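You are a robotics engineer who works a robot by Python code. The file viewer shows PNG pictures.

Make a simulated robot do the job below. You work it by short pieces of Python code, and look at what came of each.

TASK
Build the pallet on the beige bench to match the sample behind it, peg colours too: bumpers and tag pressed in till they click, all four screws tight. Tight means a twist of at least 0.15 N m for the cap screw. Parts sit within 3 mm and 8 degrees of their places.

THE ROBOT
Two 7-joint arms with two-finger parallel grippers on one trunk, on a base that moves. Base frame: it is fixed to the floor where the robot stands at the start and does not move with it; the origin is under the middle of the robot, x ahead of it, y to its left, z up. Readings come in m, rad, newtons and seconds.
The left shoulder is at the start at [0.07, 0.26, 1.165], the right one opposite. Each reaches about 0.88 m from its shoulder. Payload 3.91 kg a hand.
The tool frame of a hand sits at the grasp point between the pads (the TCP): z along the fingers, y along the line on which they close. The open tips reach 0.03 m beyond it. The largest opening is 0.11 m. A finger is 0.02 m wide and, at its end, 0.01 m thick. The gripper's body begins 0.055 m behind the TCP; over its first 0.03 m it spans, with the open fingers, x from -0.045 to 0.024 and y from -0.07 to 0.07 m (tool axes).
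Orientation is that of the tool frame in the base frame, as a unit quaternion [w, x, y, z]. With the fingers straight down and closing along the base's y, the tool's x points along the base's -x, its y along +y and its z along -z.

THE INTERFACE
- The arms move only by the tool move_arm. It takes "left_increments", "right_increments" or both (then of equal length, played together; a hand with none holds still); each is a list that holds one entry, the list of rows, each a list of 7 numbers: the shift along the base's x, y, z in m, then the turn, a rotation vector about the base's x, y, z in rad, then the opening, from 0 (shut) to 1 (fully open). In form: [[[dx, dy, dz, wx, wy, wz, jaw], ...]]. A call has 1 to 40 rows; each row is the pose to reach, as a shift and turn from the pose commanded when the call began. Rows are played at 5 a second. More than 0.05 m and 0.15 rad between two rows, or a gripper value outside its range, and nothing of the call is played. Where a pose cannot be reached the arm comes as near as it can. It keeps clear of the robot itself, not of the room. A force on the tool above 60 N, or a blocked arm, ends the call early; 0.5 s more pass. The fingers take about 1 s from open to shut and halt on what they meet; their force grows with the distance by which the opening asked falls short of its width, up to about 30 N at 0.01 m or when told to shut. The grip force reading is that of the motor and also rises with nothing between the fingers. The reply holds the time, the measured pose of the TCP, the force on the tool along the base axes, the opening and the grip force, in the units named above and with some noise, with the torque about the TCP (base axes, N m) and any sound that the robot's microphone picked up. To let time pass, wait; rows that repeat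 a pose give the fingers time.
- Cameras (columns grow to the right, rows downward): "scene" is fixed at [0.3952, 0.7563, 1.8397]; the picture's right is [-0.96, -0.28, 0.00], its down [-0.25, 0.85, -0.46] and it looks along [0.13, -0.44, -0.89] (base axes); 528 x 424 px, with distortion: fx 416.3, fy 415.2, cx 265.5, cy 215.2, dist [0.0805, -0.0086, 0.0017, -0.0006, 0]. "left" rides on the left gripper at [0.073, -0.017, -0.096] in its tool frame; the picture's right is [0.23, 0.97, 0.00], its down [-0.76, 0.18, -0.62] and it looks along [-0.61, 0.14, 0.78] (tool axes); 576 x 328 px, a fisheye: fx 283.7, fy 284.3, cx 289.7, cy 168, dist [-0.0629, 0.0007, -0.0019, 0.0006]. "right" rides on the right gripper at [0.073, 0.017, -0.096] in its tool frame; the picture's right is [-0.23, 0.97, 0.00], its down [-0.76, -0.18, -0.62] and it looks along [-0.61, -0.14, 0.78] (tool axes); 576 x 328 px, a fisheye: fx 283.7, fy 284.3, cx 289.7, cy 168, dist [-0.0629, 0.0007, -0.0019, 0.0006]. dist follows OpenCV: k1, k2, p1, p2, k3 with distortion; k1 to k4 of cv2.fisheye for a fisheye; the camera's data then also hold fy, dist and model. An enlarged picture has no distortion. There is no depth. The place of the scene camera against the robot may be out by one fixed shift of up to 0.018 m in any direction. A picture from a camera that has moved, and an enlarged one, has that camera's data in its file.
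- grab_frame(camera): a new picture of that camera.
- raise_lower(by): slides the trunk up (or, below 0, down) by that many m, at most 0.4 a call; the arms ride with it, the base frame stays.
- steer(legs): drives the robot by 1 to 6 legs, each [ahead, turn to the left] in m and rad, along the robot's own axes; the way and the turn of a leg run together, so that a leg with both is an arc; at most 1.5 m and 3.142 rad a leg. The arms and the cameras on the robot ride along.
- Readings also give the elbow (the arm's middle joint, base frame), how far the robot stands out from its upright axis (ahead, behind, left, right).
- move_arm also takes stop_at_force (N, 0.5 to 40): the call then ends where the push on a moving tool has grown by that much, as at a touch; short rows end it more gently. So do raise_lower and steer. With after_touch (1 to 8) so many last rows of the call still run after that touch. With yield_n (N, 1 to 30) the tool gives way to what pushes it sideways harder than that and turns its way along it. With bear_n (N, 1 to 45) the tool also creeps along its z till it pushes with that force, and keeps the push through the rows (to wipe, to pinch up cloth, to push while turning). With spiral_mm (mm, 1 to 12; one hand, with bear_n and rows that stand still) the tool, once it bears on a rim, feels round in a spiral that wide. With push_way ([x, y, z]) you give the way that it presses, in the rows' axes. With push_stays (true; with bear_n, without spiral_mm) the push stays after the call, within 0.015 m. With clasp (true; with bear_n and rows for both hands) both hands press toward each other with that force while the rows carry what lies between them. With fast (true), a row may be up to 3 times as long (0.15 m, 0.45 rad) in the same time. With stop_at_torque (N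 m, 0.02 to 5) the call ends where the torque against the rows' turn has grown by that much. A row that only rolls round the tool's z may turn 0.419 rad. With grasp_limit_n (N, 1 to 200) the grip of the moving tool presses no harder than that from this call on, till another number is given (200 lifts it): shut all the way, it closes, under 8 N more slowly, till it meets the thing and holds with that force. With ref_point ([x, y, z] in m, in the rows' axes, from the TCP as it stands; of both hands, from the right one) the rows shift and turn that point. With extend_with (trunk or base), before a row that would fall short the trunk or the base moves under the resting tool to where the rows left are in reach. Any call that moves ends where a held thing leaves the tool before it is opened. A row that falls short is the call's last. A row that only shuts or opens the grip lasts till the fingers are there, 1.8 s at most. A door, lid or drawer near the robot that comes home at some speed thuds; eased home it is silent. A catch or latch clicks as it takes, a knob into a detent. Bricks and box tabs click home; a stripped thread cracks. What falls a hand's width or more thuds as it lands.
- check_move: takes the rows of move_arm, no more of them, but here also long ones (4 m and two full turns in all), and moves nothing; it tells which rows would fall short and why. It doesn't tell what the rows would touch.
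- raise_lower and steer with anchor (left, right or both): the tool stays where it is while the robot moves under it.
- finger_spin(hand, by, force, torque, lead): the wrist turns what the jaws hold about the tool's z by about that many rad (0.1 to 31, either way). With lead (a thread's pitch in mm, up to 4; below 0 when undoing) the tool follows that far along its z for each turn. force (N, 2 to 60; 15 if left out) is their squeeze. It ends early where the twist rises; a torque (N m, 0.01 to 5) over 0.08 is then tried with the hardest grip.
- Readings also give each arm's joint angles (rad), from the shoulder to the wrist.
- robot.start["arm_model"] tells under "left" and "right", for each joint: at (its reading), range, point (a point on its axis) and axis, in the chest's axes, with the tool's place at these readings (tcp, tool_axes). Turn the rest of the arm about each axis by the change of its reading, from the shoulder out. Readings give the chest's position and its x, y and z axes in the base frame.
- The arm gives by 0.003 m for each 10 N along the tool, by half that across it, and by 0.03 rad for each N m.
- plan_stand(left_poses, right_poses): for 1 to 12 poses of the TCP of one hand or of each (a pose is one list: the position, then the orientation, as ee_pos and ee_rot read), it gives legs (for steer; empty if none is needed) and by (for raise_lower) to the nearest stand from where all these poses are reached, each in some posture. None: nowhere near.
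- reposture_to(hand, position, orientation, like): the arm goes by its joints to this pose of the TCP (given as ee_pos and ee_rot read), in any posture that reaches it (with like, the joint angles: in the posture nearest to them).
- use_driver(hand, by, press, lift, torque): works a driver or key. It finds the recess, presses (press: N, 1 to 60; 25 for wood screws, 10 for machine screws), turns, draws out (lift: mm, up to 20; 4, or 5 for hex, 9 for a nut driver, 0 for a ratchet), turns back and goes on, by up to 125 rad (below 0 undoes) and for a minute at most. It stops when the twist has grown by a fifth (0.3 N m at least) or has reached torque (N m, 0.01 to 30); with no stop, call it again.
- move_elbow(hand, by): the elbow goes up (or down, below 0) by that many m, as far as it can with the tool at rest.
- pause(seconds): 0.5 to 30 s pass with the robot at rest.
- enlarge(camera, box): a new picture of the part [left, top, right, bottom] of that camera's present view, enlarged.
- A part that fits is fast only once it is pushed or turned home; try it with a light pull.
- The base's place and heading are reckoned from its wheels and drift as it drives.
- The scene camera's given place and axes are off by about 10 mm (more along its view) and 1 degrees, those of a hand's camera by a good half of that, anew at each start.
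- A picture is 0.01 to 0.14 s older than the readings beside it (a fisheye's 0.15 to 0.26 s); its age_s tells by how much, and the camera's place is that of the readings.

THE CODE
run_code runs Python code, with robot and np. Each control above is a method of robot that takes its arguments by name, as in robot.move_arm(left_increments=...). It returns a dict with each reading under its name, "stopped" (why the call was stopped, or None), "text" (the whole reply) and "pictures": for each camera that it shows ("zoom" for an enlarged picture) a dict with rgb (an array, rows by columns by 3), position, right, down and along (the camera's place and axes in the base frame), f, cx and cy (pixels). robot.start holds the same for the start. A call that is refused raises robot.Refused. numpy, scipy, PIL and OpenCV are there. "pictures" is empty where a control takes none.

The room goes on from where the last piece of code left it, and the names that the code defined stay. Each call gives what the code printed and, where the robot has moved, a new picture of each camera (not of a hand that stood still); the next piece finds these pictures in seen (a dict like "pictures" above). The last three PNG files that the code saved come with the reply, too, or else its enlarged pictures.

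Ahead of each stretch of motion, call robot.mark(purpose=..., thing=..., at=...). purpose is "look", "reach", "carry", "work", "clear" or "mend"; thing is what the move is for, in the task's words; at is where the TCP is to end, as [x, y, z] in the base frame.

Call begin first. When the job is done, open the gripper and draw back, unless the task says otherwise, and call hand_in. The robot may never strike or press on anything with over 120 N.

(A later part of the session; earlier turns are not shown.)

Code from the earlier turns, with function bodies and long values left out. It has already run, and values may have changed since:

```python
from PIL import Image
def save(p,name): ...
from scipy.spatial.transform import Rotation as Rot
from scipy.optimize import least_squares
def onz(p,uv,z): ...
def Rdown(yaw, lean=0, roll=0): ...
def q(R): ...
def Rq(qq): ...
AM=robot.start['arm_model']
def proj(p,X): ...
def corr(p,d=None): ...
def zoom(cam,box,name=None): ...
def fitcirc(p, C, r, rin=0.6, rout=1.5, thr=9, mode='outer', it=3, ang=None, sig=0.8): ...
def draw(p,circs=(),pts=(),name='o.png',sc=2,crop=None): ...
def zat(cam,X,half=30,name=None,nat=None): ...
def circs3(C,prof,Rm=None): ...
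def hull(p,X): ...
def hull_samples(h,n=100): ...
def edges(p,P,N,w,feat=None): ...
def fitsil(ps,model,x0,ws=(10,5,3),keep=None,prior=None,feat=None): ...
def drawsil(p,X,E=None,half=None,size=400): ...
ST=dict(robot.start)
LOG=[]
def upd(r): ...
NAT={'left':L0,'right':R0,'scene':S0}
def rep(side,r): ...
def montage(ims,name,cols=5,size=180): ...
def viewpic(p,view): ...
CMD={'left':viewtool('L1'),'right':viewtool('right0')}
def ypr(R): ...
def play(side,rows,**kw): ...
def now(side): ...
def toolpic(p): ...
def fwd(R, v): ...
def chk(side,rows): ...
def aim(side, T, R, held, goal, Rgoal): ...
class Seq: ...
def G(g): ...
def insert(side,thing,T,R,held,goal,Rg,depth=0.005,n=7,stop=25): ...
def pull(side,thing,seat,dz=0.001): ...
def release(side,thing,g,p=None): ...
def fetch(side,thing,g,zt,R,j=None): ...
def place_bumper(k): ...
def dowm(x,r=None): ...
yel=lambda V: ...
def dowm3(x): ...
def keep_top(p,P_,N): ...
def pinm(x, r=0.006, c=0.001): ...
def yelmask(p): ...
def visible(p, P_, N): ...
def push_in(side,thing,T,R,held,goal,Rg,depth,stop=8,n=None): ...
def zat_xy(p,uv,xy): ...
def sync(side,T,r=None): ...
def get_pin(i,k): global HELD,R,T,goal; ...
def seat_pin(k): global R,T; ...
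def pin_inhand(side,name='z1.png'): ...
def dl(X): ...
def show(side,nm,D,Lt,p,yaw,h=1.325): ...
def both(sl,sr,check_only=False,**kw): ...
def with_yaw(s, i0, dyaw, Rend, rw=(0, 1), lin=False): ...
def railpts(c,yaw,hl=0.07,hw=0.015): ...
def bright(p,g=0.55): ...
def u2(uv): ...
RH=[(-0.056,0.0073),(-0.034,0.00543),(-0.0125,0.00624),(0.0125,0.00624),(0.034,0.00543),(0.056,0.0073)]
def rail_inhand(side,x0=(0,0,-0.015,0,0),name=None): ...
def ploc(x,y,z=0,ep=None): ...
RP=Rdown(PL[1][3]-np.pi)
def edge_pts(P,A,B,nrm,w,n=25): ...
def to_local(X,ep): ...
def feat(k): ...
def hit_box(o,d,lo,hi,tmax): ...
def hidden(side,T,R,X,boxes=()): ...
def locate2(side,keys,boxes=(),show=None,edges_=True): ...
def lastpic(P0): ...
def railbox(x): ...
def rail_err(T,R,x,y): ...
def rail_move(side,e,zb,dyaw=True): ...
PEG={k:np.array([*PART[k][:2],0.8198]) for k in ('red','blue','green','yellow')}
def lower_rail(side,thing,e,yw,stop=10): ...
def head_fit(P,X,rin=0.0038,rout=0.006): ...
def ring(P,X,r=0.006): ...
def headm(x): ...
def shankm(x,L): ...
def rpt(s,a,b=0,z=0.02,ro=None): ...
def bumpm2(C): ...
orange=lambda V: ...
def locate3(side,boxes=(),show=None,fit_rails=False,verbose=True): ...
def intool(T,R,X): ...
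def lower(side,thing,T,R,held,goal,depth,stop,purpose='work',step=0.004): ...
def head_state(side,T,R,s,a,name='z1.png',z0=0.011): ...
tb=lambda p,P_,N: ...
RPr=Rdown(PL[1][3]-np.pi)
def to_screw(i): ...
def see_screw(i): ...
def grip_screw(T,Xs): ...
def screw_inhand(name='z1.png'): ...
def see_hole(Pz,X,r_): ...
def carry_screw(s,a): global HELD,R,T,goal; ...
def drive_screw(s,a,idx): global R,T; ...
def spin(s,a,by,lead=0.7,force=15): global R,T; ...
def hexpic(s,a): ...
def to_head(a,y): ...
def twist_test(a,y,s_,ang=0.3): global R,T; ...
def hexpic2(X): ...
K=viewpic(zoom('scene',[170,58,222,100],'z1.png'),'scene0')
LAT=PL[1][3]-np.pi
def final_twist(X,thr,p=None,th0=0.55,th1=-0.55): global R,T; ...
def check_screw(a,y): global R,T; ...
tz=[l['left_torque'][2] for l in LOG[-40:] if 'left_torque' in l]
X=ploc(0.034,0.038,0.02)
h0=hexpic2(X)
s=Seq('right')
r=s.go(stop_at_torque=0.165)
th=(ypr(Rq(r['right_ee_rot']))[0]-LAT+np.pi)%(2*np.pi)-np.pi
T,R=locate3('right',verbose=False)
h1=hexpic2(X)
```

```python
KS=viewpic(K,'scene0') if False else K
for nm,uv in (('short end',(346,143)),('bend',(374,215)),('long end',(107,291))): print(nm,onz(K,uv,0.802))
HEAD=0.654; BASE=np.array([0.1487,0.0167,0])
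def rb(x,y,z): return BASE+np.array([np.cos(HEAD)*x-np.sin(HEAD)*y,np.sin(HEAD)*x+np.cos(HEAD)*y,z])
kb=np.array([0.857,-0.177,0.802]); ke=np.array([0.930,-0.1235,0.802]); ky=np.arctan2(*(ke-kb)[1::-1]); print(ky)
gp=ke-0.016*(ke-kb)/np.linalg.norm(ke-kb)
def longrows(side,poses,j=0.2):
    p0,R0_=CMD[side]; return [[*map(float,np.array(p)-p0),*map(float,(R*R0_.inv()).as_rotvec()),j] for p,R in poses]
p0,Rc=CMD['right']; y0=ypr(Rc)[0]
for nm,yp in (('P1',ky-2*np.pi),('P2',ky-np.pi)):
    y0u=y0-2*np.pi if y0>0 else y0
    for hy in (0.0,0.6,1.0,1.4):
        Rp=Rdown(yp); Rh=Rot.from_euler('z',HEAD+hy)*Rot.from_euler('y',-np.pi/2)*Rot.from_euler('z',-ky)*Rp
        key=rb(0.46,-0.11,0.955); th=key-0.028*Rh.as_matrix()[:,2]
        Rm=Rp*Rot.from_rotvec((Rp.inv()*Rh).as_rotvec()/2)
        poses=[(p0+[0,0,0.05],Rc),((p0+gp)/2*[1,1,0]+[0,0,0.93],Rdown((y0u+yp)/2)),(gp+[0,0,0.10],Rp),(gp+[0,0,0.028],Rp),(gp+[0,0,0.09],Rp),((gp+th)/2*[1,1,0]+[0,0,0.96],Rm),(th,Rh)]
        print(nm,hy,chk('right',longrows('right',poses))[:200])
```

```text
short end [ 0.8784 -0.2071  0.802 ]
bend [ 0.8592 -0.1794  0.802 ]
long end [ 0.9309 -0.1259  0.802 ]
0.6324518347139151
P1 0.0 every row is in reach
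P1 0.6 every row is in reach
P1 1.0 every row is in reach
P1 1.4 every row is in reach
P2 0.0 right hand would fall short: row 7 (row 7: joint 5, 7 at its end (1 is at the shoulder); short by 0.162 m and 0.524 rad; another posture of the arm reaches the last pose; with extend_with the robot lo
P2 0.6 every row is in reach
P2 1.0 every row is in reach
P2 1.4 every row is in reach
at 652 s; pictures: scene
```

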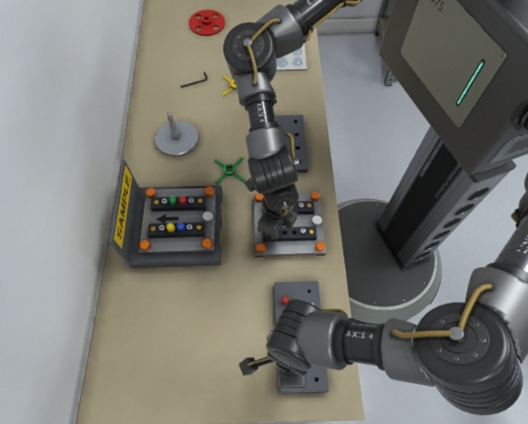

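```python
import inspect
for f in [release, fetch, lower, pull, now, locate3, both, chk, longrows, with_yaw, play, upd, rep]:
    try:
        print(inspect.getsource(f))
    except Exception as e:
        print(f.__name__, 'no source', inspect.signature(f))
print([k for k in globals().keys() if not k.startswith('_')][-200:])
r=robot.grab_frame(camera='scene')
from PIL import Image
Image.fromarray(r['pictures']['scene']['rgb']).resize((1056,848)).save('scene.png')
```

```text
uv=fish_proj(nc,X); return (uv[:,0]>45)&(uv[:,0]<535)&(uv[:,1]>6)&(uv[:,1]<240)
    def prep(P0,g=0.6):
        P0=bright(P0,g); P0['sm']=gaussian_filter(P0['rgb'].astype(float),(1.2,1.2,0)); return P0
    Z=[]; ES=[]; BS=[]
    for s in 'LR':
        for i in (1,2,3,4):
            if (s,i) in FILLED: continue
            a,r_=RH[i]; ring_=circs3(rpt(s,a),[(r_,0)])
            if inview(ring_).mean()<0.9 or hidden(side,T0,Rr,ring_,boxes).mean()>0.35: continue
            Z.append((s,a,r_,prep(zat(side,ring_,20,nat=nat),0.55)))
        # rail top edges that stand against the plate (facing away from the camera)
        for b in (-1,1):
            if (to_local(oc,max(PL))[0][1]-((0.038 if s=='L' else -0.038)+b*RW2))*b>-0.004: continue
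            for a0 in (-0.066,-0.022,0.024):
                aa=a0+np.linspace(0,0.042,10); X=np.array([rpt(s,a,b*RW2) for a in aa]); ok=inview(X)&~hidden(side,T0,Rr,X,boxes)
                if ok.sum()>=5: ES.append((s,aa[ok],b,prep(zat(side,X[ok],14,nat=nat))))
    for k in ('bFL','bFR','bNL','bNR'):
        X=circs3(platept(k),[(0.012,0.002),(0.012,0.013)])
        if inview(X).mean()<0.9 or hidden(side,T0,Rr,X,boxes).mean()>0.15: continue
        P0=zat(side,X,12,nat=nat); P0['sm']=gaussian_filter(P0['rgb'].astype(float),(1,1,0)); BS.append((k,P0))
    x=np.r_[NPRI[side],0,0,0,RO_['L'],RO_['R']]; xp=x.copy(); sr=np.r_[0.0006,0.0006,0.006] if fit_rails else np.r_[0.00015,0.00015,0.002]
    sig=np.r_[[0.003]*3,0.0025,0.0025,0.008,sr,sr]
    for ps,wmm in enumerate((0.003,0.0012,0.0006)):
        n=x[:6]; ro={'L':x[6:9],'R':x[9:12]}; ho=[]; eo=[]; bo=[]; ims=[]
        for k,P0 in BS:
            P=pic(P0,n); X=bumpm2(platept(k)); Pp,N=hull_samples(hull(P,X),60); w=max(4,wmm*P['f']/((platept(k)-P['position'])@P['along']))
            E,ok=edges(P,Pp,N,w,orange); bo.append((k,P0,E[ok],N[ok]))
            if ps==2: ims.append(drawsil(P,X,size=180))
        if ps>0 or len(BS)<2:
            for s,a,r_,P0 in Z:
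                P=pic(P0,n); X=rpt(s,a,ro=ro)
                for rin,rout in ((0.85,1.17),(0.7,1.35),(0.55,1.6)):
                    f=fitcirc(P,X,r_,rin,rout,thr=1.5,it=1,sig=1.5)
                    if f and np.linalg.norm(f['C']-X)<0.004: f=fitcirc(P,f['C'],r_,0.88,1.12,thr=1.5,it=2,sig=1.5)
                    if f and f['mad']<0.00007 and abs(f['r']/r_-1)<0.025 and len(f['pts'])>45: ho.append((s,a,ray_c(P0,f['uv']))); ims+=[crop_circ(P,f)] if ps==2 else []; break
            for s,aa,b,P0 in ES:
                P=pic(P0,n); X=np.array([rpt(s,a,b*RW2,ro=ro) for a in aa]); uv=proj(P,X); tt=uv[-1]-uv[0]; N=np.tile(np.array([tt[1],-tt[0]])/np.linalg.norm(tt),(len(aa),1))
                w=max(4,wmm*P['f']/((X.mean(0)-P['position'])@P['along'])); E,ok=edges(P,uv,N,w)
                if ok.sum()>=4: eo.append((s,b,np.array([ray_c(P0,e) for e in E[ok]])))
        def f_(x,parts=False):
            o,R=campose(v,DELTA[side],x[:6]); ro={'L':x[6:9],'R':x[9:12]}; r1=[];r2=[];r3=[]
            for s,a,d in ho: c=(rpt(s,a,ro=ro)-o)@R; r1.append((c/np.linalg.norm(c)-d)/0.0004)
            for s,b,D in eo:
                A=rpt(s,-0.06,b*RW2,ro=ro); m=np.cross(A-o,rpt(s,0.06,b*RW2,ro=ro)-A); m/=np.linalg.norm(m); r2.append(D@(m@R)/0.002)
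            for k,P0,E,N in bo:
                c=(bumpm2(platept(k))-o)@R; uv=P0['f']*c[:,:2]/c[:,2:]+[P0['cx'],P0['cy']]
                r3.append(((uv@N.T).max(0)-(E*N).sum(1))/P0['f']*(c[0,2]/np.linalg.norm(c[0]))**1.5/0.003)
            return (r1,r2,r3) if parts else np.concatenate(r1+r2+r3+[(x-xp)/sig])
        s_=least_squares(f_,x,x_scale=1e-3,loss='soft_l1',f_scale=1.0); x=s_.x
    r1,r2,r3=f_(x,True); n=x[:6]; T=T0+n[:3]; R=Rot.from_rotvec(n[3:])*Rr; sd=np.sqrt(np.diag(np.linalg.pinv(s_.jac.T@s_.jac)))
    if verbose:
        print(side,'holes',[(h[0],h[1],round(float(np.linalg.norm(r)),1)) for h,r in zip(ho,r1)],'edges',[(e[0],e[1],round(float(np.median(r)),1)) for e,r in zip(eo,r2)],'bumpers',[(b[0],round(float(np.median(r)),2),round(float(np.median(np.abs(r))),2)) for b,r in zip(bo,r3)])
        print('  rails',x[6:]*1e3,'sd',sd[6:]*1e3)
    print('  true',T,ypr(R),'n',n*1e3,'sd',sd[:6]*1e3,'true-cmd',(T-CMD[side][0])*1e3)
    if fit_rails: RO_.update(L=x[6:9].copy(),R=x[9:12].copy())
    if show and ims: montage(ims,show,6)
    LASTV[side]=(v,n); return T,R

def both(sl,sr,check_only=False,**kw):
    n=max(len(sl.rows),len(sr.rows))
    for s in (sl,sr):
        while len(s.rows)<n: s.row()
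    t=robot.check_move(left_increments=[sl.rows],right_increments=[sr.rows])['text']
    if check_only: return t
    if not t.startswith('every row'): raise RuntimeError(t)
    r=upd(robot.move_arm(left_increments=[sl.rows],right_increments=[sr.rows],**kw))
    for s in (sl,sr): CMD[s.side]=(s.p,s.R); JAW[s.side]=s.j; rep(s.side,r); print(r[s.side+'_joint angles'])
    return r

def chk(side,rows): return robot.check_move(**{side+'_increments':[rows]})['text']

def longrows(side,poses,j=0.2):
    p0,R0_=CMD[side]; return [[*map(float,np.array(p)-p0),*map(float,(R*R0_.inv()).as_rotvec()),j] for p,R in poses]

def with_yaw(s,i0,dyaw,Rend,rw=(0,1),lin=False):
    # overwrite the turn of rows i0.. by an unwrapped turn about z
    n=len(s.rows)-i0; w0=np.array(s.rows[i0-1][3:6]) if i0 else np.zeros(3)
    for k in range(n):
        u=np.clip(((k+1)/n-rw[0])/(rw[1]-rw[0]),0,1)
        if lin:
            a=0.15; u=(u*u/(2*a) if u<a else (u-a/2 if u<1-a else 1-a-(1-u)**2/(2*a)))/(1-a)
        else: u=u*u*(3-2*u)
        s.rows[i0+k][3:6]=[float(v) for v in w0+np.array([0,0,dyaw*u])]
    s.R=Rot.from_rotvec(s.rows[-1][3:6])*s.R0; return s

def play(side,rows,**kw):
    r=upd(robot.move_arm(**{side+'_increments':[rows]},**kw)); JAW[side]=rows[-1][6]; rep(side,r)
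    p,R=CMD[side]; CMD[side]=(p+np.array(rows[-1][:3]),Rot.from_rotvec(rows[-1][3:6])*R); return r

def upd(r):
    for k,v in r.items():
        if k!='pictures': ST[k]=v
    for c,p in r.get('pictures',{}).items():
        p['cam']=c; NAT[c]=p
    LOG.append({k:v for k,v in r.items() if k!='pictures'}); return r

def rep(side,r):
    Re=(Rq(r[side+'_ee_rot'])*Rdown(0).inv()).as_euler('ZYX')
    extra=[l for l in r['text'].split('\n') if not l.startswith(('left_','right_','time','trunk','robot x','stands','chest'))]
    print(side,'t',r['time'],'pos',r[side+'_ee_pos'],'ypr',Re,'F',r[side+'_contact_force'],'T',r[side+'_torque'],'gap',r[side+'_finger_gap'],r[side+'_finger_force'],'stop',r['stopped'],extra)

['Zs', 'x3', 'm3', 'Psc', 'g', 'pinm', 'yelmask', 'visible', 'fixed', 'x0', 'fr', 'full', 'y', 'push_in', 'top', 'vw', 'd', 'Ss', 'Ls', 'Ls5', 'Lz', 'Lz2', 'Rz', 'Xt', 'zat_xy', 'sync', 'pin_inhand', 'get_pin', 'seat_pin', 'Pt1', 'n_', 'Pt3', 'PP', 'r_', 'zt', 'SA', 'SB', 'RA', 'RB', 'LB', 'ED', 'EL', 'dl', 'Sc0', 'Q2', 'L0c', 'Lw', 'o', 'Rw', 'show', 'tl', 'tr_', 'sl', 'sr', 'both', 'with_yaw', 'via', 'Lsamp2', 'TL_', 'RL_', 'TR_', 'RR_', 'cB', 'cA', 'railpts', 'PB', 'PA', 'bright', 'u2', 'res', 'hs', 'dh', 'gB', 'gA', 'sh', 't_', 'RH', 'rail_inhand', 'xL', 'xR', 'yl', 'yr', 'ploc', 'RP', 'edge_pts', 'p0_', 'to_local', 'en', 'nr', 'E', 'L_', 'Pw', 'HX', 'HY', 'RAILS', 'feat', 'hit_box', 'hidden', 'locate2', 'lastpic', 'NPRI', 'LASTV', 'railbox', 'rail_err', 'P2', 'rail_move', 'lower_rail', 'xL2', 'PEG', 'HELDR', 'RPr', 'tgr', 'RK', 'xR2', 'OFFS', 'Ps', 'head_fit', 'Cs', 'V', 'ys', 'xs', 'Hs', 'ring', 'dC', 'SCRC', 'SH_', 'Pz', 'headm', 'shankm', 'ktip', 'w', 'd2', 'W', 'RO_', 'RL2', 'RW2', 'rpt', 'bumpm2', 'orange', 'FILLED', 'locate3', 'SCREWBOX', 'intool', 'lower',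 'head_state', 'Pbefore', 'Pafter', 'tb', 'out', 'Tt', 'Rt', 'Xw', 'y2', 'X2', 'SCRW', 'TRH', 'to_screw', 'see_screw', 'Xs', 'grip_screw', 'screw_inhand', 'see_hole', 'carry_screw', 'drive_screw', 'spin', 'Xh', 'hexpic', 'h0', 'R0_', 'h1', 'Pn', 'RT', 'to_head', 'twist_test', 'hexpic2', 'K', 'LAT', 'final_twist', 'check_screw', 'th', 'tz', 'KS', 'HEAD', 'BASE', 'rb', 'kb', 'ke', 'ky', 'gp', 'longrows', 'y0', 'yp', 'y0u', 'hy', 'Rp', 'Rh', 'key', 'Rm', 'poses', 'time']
at 652 s; pictures: scene.png
```

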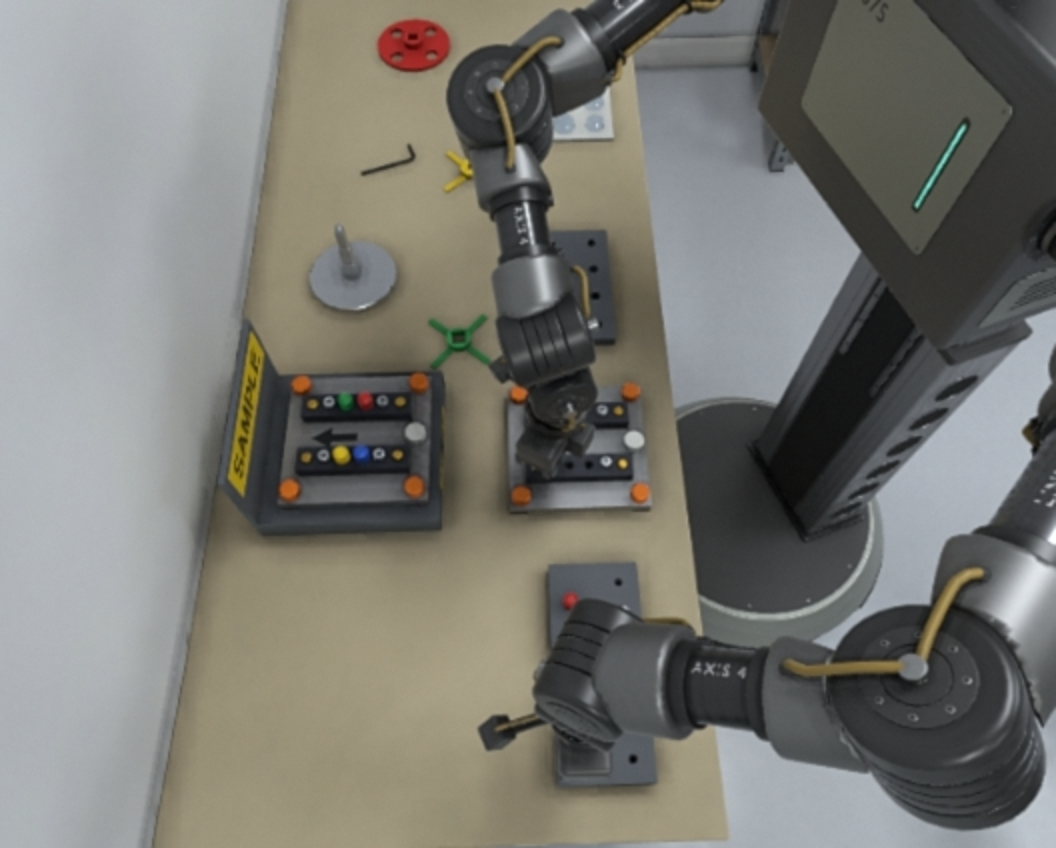

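```python
T,R=now('left'); save(NAT['left'],'l.png')
print(PEG, RP.as_rotvec(), ypr(RP), ypr(RPr))
X=np.array([0.3856,0.6234,0.826])
P=zat('left',X,40,'z1.png')
Ps=zoom('scene',[135,180,225,260],'z2.png')
```

```text
left now [0.385  0.6238 0.8965] [-2.8449 -0.0061  0.0003] minus cmd [-0.6058  0.3909  1.7476] [-2.0367  5.713   0.2145]
{'red': array([0.4296, 0.4802, 0.8198]), 'blue': array([0.4149, 0.5277, 0.8198]), 'green': array([0.4003, 0.5753, 0.8198]), 'yellow': array([0.3856, 0.6234, 0.8198])} [3.1071 0.464  0.    ] [-2.8451  0.      0.    ] [-2.8406  0.      0.    ]
at 652 s; pictures: l.png, z1.png, z2.png
```

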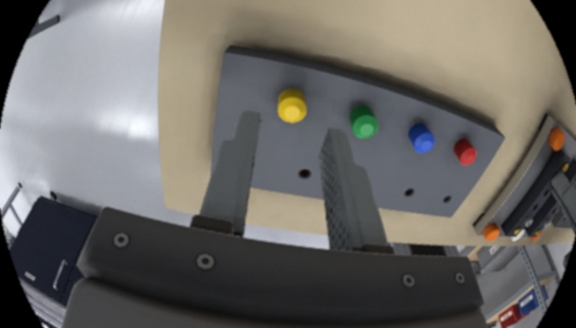

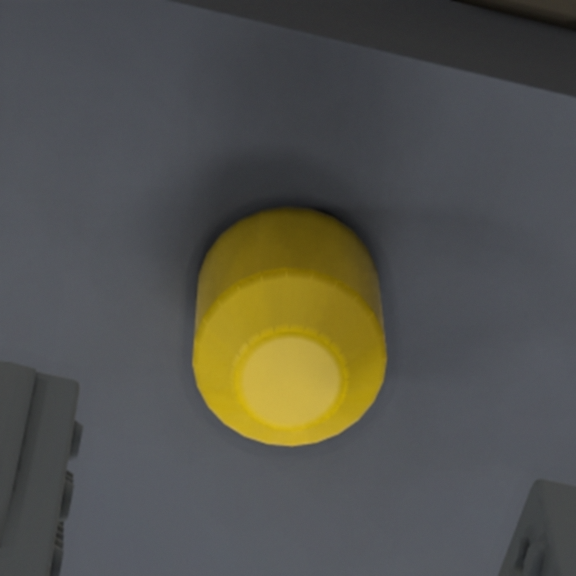

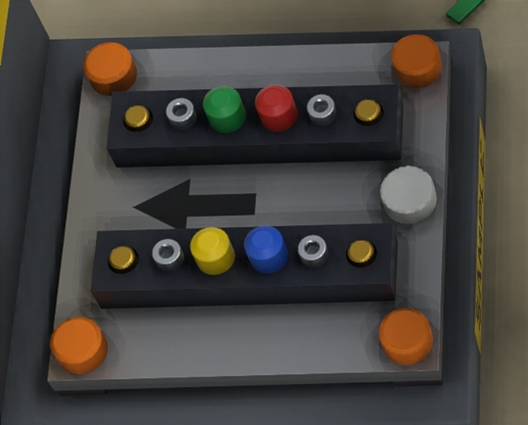

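```python
nl=NAT['left']; PP={k:corr(zat('left',PEG[k]+[0,0,0.008],26,nat=nl)) for k in PEG}
def pegm(C,s): return circs3(C,[(s[0],0),(s[0],s[1]),(s[2],s[3])])
def chroma(V): 
    V=V+6; return 400*V/V.sum(-1,keepdims=True)
ks=['yellow','green','blue','red']
def pegC(x,i): return np.array([x[0]+0.05*i*np.cos(x[3]),x[1]+0.05*i*np.sin(x[3]),x[2]])
d=PEG['red']-PEG['yellow']; x=np.r_[PEG['yellow'],np.arctan2(d[1],d[0]),0.009,0.014,0.005,0.018]
for w in (30,14,6,3):
    data=[]
    for i,k in enumerate(ks):
        p=PP[k]; P_,N=hull_samples(hull(p,pegm(pegC(x,i),x[4:]))); E,ok=edges(p,P_,N,w,chroma); data.append((p,E[ok],N[ok]))
    def f(x): return np.concatenate([(proj(p,pegm(pegC(x,i),x[4:]))@N.T).max(0)-(E*N).sum(1) for i,(p,E,N) in enumerate(data)]+[[(x[6]-0.005)/0.0003,(x[7]-x[5]-0.004)/0.0005]])
    s=least_squares(f,x,x_scale=1e-3,diff_step=1e-5,loss='cauchy',f_scale=1.0); x=s.x
    print(x[:3],x[3],x[4:]*1e3,np.median(np.abs(s.fun)))
ims=[]
for i,k in enumerate(ks):
    im=draw(PP[k],[(pegC(x,i),x[4]),(pegC(x,i)+[0,0,x[5]],x[4]),(pegC(x,i)+[0,0,x[7]],x[6])],name=None,sc=1); ims.append(im)
montage(ims,'z1.png',2,500); xpeg=x.copy()
```

```text
[0.3837 0.622  0.8199] -1.2716967764901799 [ 8.8667 13.6697  4.9246 17.4545] 0.8681194424128762
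[0.3837 0.622  0.8199] -1.2713192396602895 [ 8.9452 13.6968  4.9175 17.6794] 0.5071680046862781
[0.3837 0.622  0.8199] -1.2713590243501938 [ 8.9463 13.6915  4.9383 17.6609] 0.5072411117672999
[0.3837 0.622  0.8199] -1.2712818493555937 [ 8.948  13.6769  4.9509 17.6487] 0.49839743148123716
at 652 s; pictures: z1.png
```

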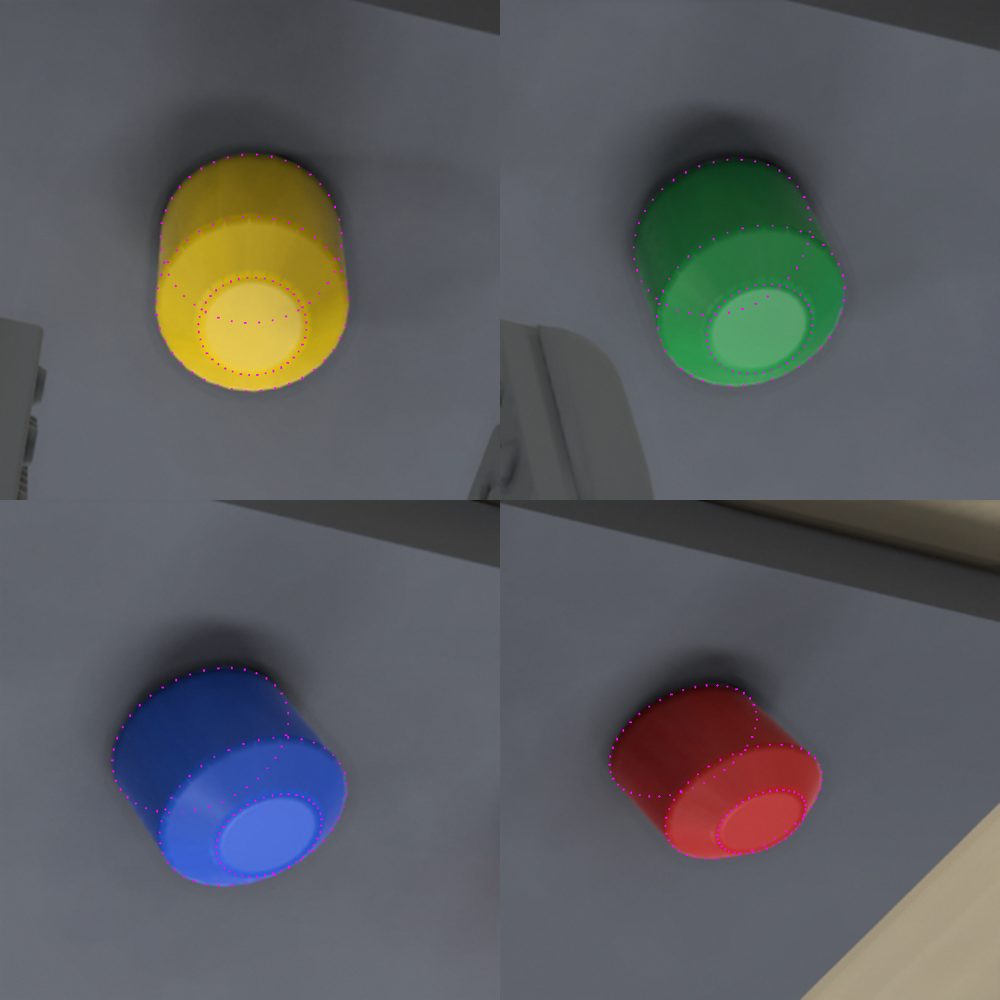

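```python
for i,k in enumerate(ks): PEG[k]=pegC(xpeg,i)
PS_=np.array([0.009,0.014,0.005,0.018])
print(kb,ke,ky,gp,CMD['right'][0],ypr(CMD['right'][1]))
Pk=zoom('scene',[170,60,222,102],'z2.png')
# key frame: u from bend to free end
u=(ke-kb)/np.linalg.norm(ke-kb)
Rp=Rdown(ky)
for hy in (0.6,0.8,1.0,1.2,1.4):
    Rh=Rot.from_euler('z',HEAD+hy)*Rot.from_euler('y',-np.pi/2)*Rot.from_euler('z',np.pi-ky)*Rp
    print(hy,'u->',(Rh*Rp.inv()).apply(u),'tool z',Rh.as_matrix()[:,2],'tool x',Rh.as_matrix()[:,0], 'angle',(Rh*Rp.inv()).magnitude())
print(ST['right_joint angles'],ST['left_joint angles'],[k for k in ST])
print([ (j['range']) for j in robot.start['arm_model']['right']['joints']] if 'joints' in robot.start['arm_model']['right'] else robot.start['arm_model']['right'].keys())
```

```text
[ 0.857 -0.177  0.802] [ 0.93   -0.1235  0.802 ] 0.6324518347139151 [ 0.9171 -0.133   0.802 ] [0.4944 0.3127 0.8715] [2.9011 0.     0.    ]
0.6 u-> [-0. -0. -1.] tool z [ 0.3115  0.9502 -0.    ] tool x [0. 0. 1.] angle 2.7056892570646043
0.8 u-> [-0. -0. -1.] tool z [ 0.1165  0.9932 -0.    ] tool x [0. 0. 1.] angle 2.5690833544211196
1.0 u-> [-0. -0. -1.] tool z [-0.0831  0.9965 -0.    ] tool x [-0.  0.  1.] angle 2.4356850190629857
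1.2 u-> [-0. -0. -1.] tool z [-0.2794  0.9602 -0.    ] tool x [0. 0. 1.] angle 2.30648210196233
1.4 u-> [-0. -0. -1.] tool z [-0.4646  0.8855 -0.    ] tool x [0. 0. 1.] angle 2.1826029836416154
[1.319, -0.103, -1.874, 1.353, -1.25, -0.183, 0.789] [1.546, 0.595, -2.162, 1.415, -0.974, 0.072, -1.08] ['stopped', 'text', 'time', 'left_ee_pos', 'left_ee_rot', 'left_contact_force', 'left_torque', 'left_finger_gap', 'left_finger_force', 'left_joint angles', 'left_elbow', 'right_ee_pos', 'right_ee_rot', 'right_contact_force', 'right_torque', 'right_finger_gap', 'right_finger_force', 'right_joint angles', 'right_elbow', 'trunk travel left (down, up)', 'robot x, y, heading', 'stands out', 'chest position', 'chest axes', 'pictures', 'arm_model', "left joints allow a turn about the tool's z of", 'left hand out of reach, approached as far as the arm can', 'left_mean force', 'right_mean force', 'heard', 'stopped in row 9 (left hand)', 'stopped in row 7 (left hand)', 'the left tool went since the first touch', 'stopped in row 3 (left hand)', "right joints allow a turn about the tool's z of", 'stopped in row 10 (right hand)', 'stopped in row 13 (right hand)', 'fingers rolled', 'strokes', 'stopped in row 12 (right hand)', 'stopped in row 3 (right hand)', 'stopped in row 7 (right hand)']
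dict_keys(['at', 'range', 'point', 'axis', 'slides', 'tcp', 'tool_axes'])
at 652 s; pictures: z2.png
```

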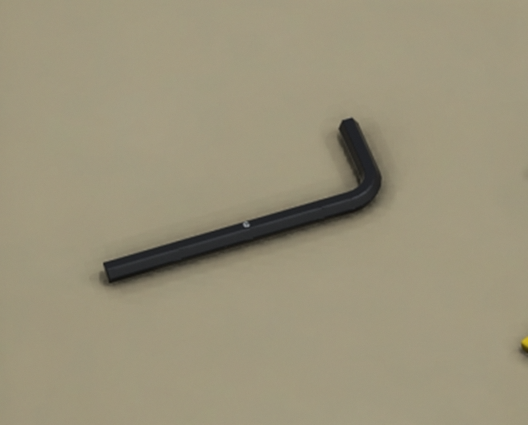

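```python
print(AM['right']['range'],ST['chest position'],ST['chest axes'])
y0=ypr(CMD['right'][1])[0]; p0=CMD['right'][0]
def handR(hy,pitch=np.pi/2): return Rot.from_euler('z',HEAD+hy)*Rot.from_euler('y',-pitch)*Rot.from_euler('z',np.pi-ky)*Rdown(ky)
for hy in (0.5,0.8,1.1,1.4):
  for kp in [(0.46,-0.11),(0.50,-0.14),(0.42,-0.13)]:
    key=rb(*kp,0.945); Rh=handR(hy); Th=key-0.028*Rh.as_matrix()[:,2]
    poses=[(p0+[0,0,0.06],Rdown(y0)),(np.r_[gp[:2],0.93],Rdown(ky)),(np.r_[gp[:2],0.831],Rdown(ky)),(np.r_[gp[:2],0.93],Rdown(ky)),(Th,Rh)]
    rows=longrows('right',poses)
    t=chk('right',rows); print(hy,kp,t[:200])
```

```text
[[-1.15192, 2.96706], [-0.40143, 2.56563], [-2.56563, 2.56563], [0.03491, 2.51327], [-1.46608, 1.46608], [-2.00713, 2.00713], [-3.00197, 3.00197]] [0.1486, 0.0165, 1.3172] [[0.7938, 0.6082, -0.0001], [-0.6082, 0.7938, -0.0002], [-0.0001, 0.0003, 1.0]]
0.5 (0.46, -0.11) right hand would fall short: row 5 (row 5: joint 3, 5 at its end (1 is at the shoulder); short by 0.236 m and 1.868 rad; another posture of the arm reaches the last pose; with extend_with the robot lo
0.5 (0.5, -0.14) right hand would fall short: row 5 (row 5: joint 3, 5 at its end (1 is at the shoulder); short by 0.201 m and 1.728 rad; another posture of the arm reaches the last pose; with extend_with the robot lo
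0.5 (0.42, -0.13) right hand would fall short: row 5 (row 5: joint 3, 5 at its end (1 is at the shoulder); short by 0.238 m and 1.937 rad; another posture of the arm reaches the last pose; with extend_with the robot lo
0.8 (0.46, -0.11) right hand would fall short: row 5 (row 5: joint 3, 6 at its end (1 is at the shoulder); short by 0.117 m and 1.012 rad; another posture of the arm reaches the last pose; with extend_with the robot lo
0.8 (0.5, -0.14) every row is in reach
0.8 (0.42, -0.13) right hand would fall short: row 5 (row 5: joint 3, 6 at its end (1 is at the shoulder); short by 0.13 m and 1.152 rad; another posture of the arm reaches the last pose; with extend_with the robot loo
1.1 (0.46, -0.11) every row is in reach
1.1 (0.5, -0.14) every row is in reach
1.1 (0.42, -0.13) every row is in reach
1.4 (0.46, -0.11) every row is in reach
1.4 (0.5, -0.14) every row is in reach
1.4 (0.42, -0.13) every row is in reach
at 652 s; pictures: scene
```

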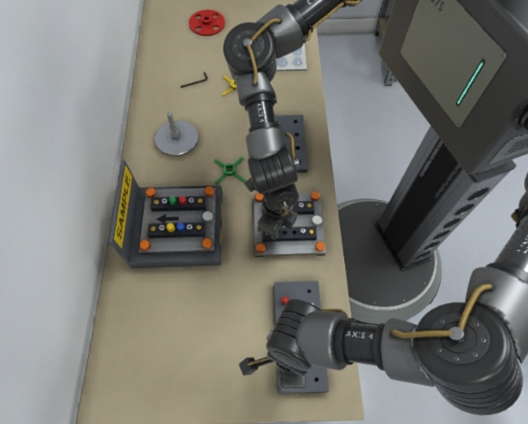

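```python
release('right','cap screw',0.021)
p0=CMD['right'][0].copy(); y0=ypr(CMD['right'][1])[0]
tg=np.r_[gp[:2],0.905]
s=Seq('right')
s.path([np.r_[p0[:2],0.965],np.r_[gp[:2],0.965],tg],None,G(0.022),rad=0.05,n=24)
with_yaw(s,0,ky-y0,None,(0.1,0.97),lin=True); s.row().row()
a=np.array(s.rows); print(np.abs(np.diff(a[:,5])).max(),np.linalg.norm(np.diff(a[:,:3],axis=0),axis=1).max()); print(a[:5]); print(s.check())
```

```text
right t 652.7 pos [0.4959, 0.3135, 0.8712] ypr [2.8949 0.0002 0.002 ] F [-0.1, -0.6, 0.0] T [0.02, -0.01, 0.01] gap 0.0212 0.1 stop None ["right joints allow a turn about the tool's z of: [2.269, -4.189]"]
0.12782353725079654 0.04551645907100378
[[ 0.      0.      0.0037  0.      0.      0.      0.191 ]
 [ 0.      0.      0.0144  0.      0.      0.      0.1911]
 [ 0.      0.      0.0314  0.      0.     -0.0073  0.1913]
 [ 0.0005 -0.0005  0.054   0.      0.     -0.0522  0.1916]
 [ 0.0076 -0.008   0.0793  0.      0.     -0.1379  0.1919]]
every row is in reach
at 653 s; pictures: scene, right
```

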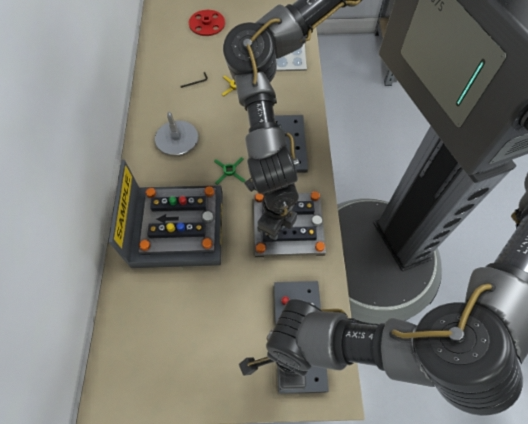

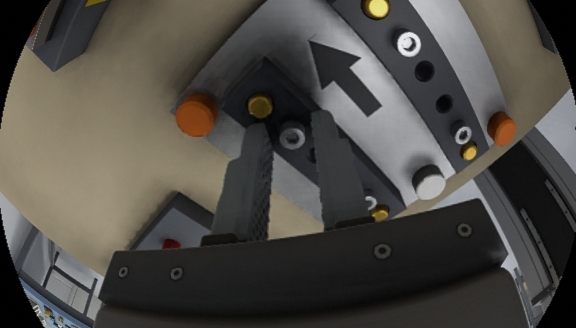

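```python
robot.mark(purpose='reach',thing='hex key for the screws',at=tg.tolist())
r=s.go(); print(r['right_joint angles'])
T,R=now('right'); Pk=corr(zat('right',np.array([kb,ke,[0.878,-0.207,0.802]]),25,'z1.png',nat=NAT['right']))
```

```text
right t 658.0 pos [0.9173, -0.1338, 0.9047] ypr [ 0.6283 -0.0012  0.0101] F [-0.2, -0.3, 0.0] T [0.04, -0.02, 0.01] gap 0.0212 0.1 stop None ["right joints allow a turn about the tool's z of: [1.396, -4.887]"]
[1.414, 0.96, -1.927, 1.031, -1.101, 0.169, 1.726]
right now [ 0.9186 -0.1335  0.9046] [ 0.627  -0.0021  0.0085] minus cmd [ 1.5188 -0.5198 -0.3876] [ 8.0872  3.2948 -5.4753]
at 658 s; pictures: scene, right, z1.png
```

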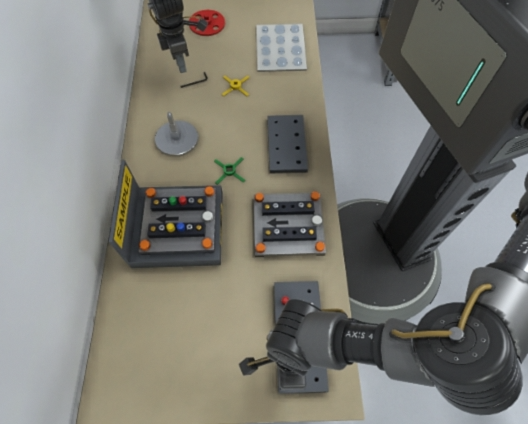

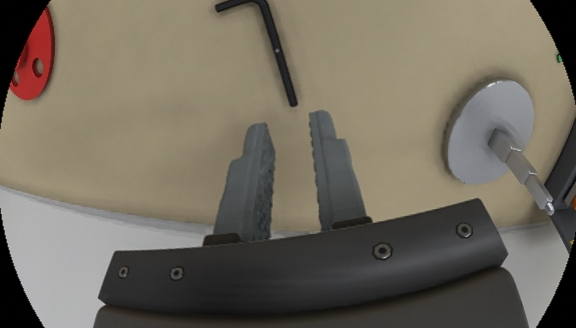

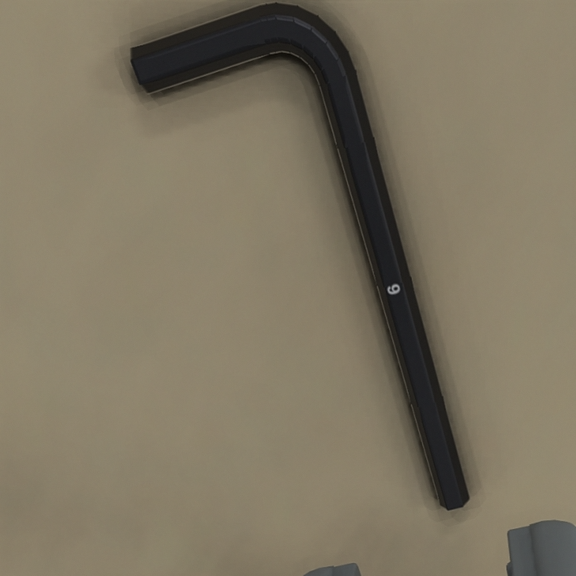

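```python
Pk0=Pk; Pks=zoom('scene',[170,60,222,102])
T,R=now('left'); p=CMD['left'][0]
g=p+PEG['yellow']+[0,0,0.034]-T
robot.mark(purpose='reach',thing='yellow peg',at=g.tolist())
r=Seq('left').path([g+[0,0,0.02],g],RPr,rad=0.005,n=5).row(j=0).go()
assert 0.015<r['left_finger_gap']<0.020
OFFP=g-(PEG['yellow']+[0,0,0.034]); print(OFFP)
tg=rpt('L',0.0125)+[0,0,0.034+0.030]
robot.mark(purpose='carry',thing='yellow peg',at=tg.tolist())
s=Seq('left').arc(tg,0.925,None,rad=0.025).row().row(); print(np.array(s.rows)[:,:3]); r=s.go(); print(r['left_joint angles'])
PEGBOX=[((-0.0095,-0.0095,-0.052),(0.0095,0.0095,-0.015))]
T,R=locate3('left',PEGBOX,fit_rails=False)
n=NAT['left']; Pz=zat('left',T+fwd(R,[0,0,-0.040]),45,'z1.png',nat=n)
```

```text
left now [0.3853 0.6235 0.8966] [-2.8449 -0.0063  0.    ] minus cmd [-0.3328  0.1112  1.7579] [-1.8331  5.9898  0.2024]
left t 660.0 pos [0.3833, 0.6195, 0.8535] ypr [-2.8425 -0.0059 -0.0009] F [-0.4, -0.5, -0.1] T [0.0, 0.0, 0.0] gap 0.0165 29.6 stop None ["left joints allow a turn about the tool's z of: [2.094, -4.363]"]
[ 0.0003 -0.0001 -0.0018]
[[ 0.      0.      0.0045]
 [ 0.      0.      0.0174]
 [ 0.      0.      0.0374]
 [ 0.0009 -0.0032  0.0628]
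 [ 0.0084 -0.0294  0.0729]
 [ 0.0177 -0.0623  0.0729]
 [ 0.0278 -0.0975  0.0729]
 [ 0.0381 -0.1338  0.0729]
 [ 0.0485 -0.1701  0.0729]
 [ 0.0585 -0.2053  0.0729]
 [ 0.0679 -0.2382  0.0729]
 [ 0.0763 -0.2677  0.0729]
 [ 0.0834 -0.2926  0.0728]
 [ 0.0884 -0.3103  0.0663]
 [ 0.0897 -0.3148  0.0546]
 [ 0.0897 -0.3149  0.0501]
 [ 0.0897 -0.3149  0.0501]
 [ 0.0897 -0.3149  0.0501]]
left t 663.7 pos [0.4729, 0.3055, 0.9033] ypr [-2.8425 -0.0059 -0.0009] F [0.7, 0.2, -0.3] T [0.03, 0.01, 0.01] gap 0.0164 29.7 stop None ["left joints allow a turn about the tool's z of: [2.967, -3.316]"]
[1.475, 0.037, -1.99, 1.7, -1.164, -0.141, -0.272]
left holes [('R', -0.0125, 1.2), ('R', 0.0125, 1.1)] edges [('L', -1, -0.3), ('L', -1, -0.0), ('R', -1, -0.3), ('R', -1, -0.3), ('R', -1, -0.4)] bumpers [('bFR', 0.04, 0.07), ('bNR', 0.01, 0.09)]
  rails [ 0.1001  0.8396 -0.9164  0.1727 -0.0234  1.0701] sd [0.15   0.1536 1.7422 0.1264 0.1079 1.7536]
  true [0.4723 0.3053 0.9041] [-2.8414 -0.0075 -0.0017] n [-0.4626 -1.9759  0.2201  0.171  -0.8926  3.629 ] sd [0.2918 0.2216 0.3452 2.1936 1.8942 1.5663] true-cmd [-1.4898 -1.698   1.8958]
at 664 s; pictures: scene, left, z1.png
```

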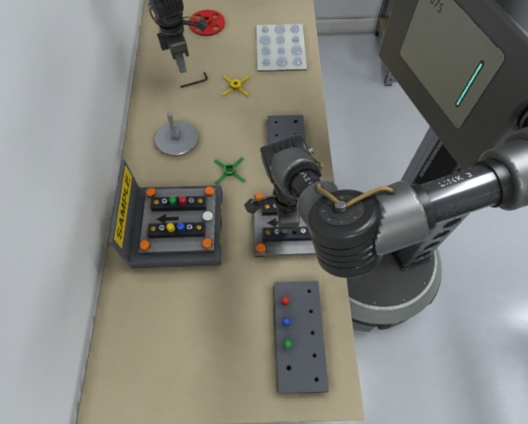

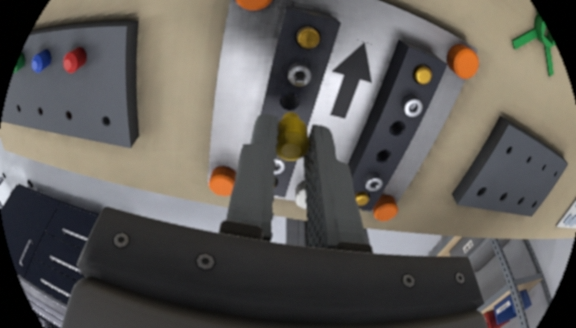

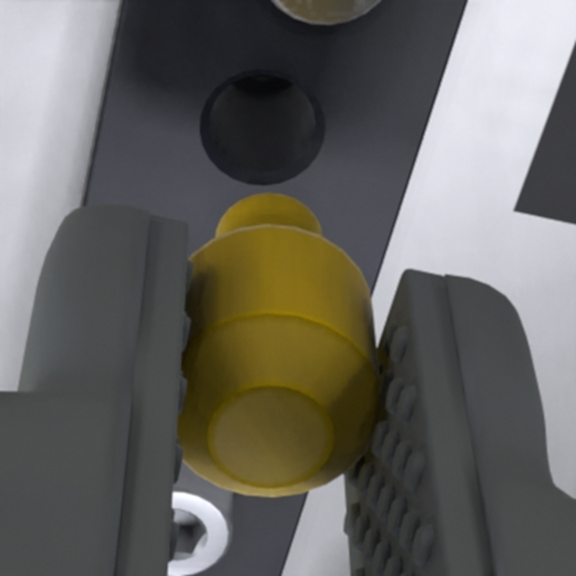

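```python
Pt=toolpic(Pz)
def nostem(p,P_,N): 
    c=proj(p,np.array([0,0,-0.034]))[0]
    return visible(p,P_,N)&~((np.abs(P_[:,0]-c[0])<62)&(P_[:,1]<c[1]))
for zt in (-0.033,-0.034,-0.035):
    y,m,data=fitsil([Pt],lambda y:pegm([y[0],y[1],zt],[y[2],0.0138,0.005,0.018]),[0,0,0.009],ws=(16,6,3),keep=nostem,feat=chroma); print(zt,y*1e3,m,len(data[0][1]))
zt=-0.034
y,m,data=fitsil([Pt],lambda y:pegm([y[0],y[1],zt],[y[2],0.0138,0.005,0.018]),[0,0,0.009],ws=(16,6,3),keep=nostem,feat=chroma)
stem=lambda w:circs3([y[0],w[0],zt],[(w[2],0),(w[2],-w[1])])
v0=proj(Pt,np.array([y[0]-0.009,y[1],zt]))[0,1]
ktip=lambda p,P_,N:(P_[:,1]<v0+2)
w,m2,d2=fitsil([Pt],stem,[0,0.012,0.005],ws=(16,6,3),keep=ktip,feat=chroma); print(w*1e3,m2,len(d2[0][1]))
top=fitcirc(Pt,np.array([y[0],y[1],zt+0.018]),0.005,0.85,1.2,thr=2); print(top['C']*1e3,top['r']*1e3,top['mad']*1e3)
goal,im=see_hole(Pz,rpt('L',0.0125),0.00624)
montage([drawsil(Pt,pegm([y[0],y[1],zt],[y[2],0.0138,0.005,0.018]),size=400,half=170),drawsil(Pt,stem(w),size=400,half=130),im],'z1.png',3,400)
print((T+fwd(R,[y[0],y[1],zt-w[1]])-goal)*1e3)
```

```text
-0.033 [-0.7515 -0.0468  8.7456] 0.3812306331169424 28
-0.034 [-0.1123  0.1029  8.8509] 0.49756955539083947 29
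-0.035 [0.5315 0.2657 8.951 ] 0.48186524870794756 29
[-0.0389 13.4092  4.968 ] 0.17655665016387445 28
[  0.052   -0.2299 -16.    ] 5.7150859801779745 0.46842224135887434
hole-model [0.0082 0.0194 0.    ] 6.25 0.013
[-1.7239 -1.8124 18.4869]
at 664 s; pictures: z1.png
```

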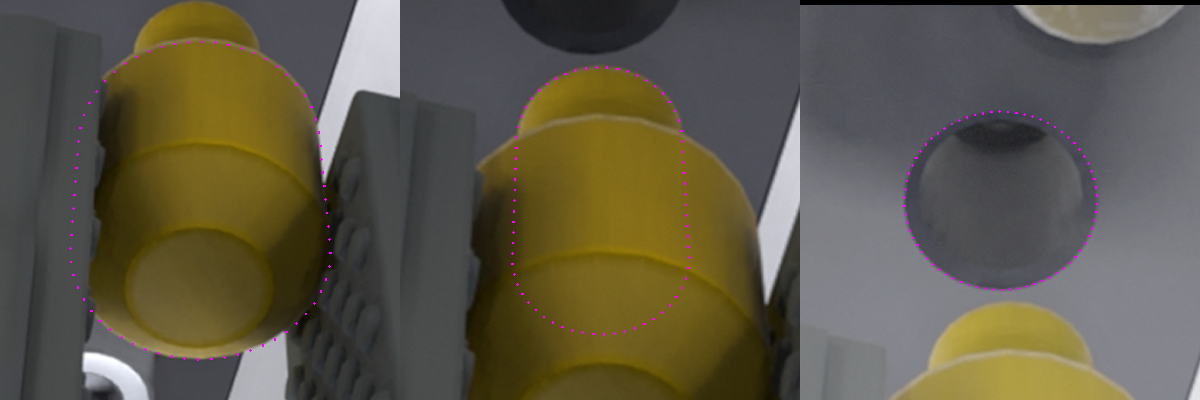

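```python
HELD=np.array([0.0001,0,-0.048])
def seat_peg(name,s,idx):
    global T,R
    r=lower('left',name+' peg',T,R,HELD,goal,0.0155,4,step=0.004)
    T,R=locate3('left',PEGBOX,verbose=False); e=T+fwd(R,HELD)-goal; print('tip',e*1e3)
    return e
e=seat_peg('yellow','L',3)
Pz=zat('left',T+fwd(R,[0,0,-0.034]),45,'z1.png',nat=NAT['left']); print(RH)
```

```text
left t 665.5 pos [0.4753, 0.3078, 0.8877] ypr [-2.8425 -0.0082  0.0008] F [0.4, -0.1, -0.2] T [0.01, -0.03, -0.01] gap 0.0164 30.4 stop stopped in row 6 (left hand): the force on the tool changed by as much as was asked; the commanded pose now lies on the row's line, as far along as the tool got ["left joints allow a turn about the tool's z of: [2.967, -3.316]", "stopped in row 6 (left hand): the force on the tool changed by as much as was asked; the commanded pose now lies on the row's line, as far along as the tool got"]
  true [0.4752 0.3064 0.8868] [-2.8426 -0.0063 -0.0006] n [-0.8418 -2.8882  0.4564  0.4692 -2.113   0.8842] sd [0.2854 0.2038 0.328  2.1939 2.022  1.6399] true-cmd [-0.5481 -2.3725 17.9465]
tip [ 1.0134 -0.7033  0.5501]
[(-0.056, 0.0073), (-0.034, 0.00543), (-0.0125, 0.00624), (0.0125, 0.00624), (0.034, 0.00543), (0.056, 0.0073)]
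at 666 s; pictures: scene, left, z1.png
```

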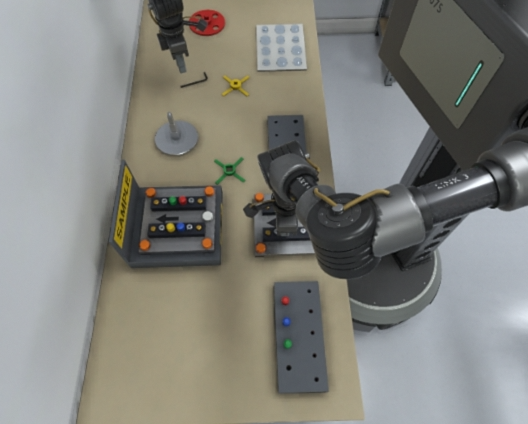

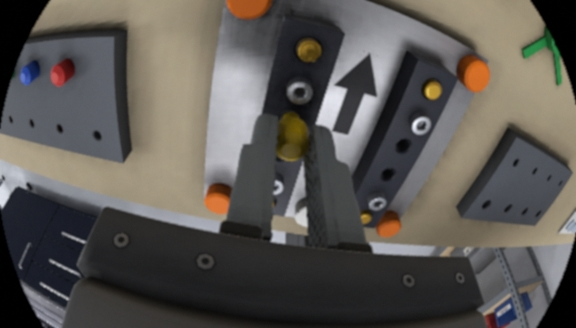

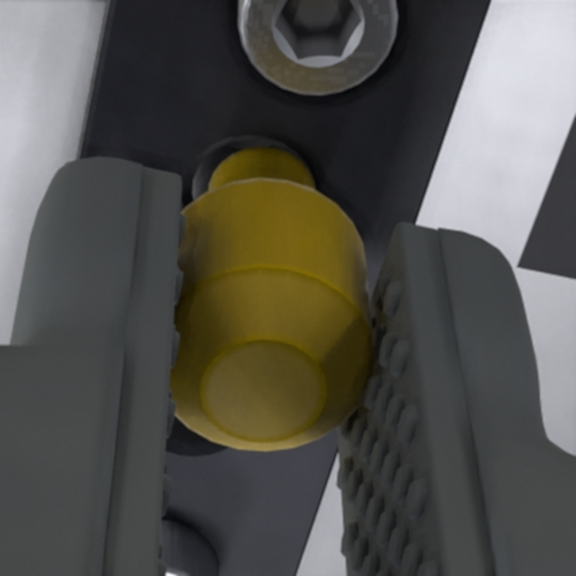

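```python
CMD['left']=(T.copy(),CMD['left'][1])
robot.mark(purpose='work',thing='yellow peg',at=(T+[-0.001,0.0007,-0.015]).tolist())
s=Seq('left'); p=T+[-0.001,0.0007,0]
s.row(p)
for dz in (0.002,0.005,0.009,0.013,0.0165): s.row(p-[0,0,dz])
r=s.go(stop_at_force=6)
T,R=locate3('left',PEGBOX,verbose=False); e=T+fwd(R,HELD)-goal; print('tip',e*1e3)
Pz=zat('left',T+fwd(R,[0,0,-0.034]),45,'z1.png',nat=NAT['left'])
```

```text
left t 667.4 pos [0.4742, 0.3093, 0.8738] ypr [-2.8425 -0.0059 -0.0009] F [0.0, 0.0, 0.3] T [0.02, 0.0, -0.02] gap 0.0164 30.2 stop stopped in row 6 (left hand): the force on the tool changed by as much as was asked; the commanded pose now lies on the row's line, as far along as the tool got ["left joints allow a turn about the tool's z of: [2.793, -3.316]", "stopped in row 6 (left hand): the force on the tool changed by as much as was asked; the commanded pose now lies on the row's line, as far along as the tool got"]
  true [0.4739 0.3074 0.8731] [-2.8419 -0.0083 -0.0005] n [-1.7931 -2.9283 -0.0474 -0.5007 -0.6957  2.631 ] sd [0.2941 0.2659 0.3538 2.3675 2.1978 2.1625] true-cmd [-0.2397  0.248   2.822 ]
tip [ -0.319    0.2079 -13.127 ]
at 667 s; pictures: scene, left, z1.png
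```

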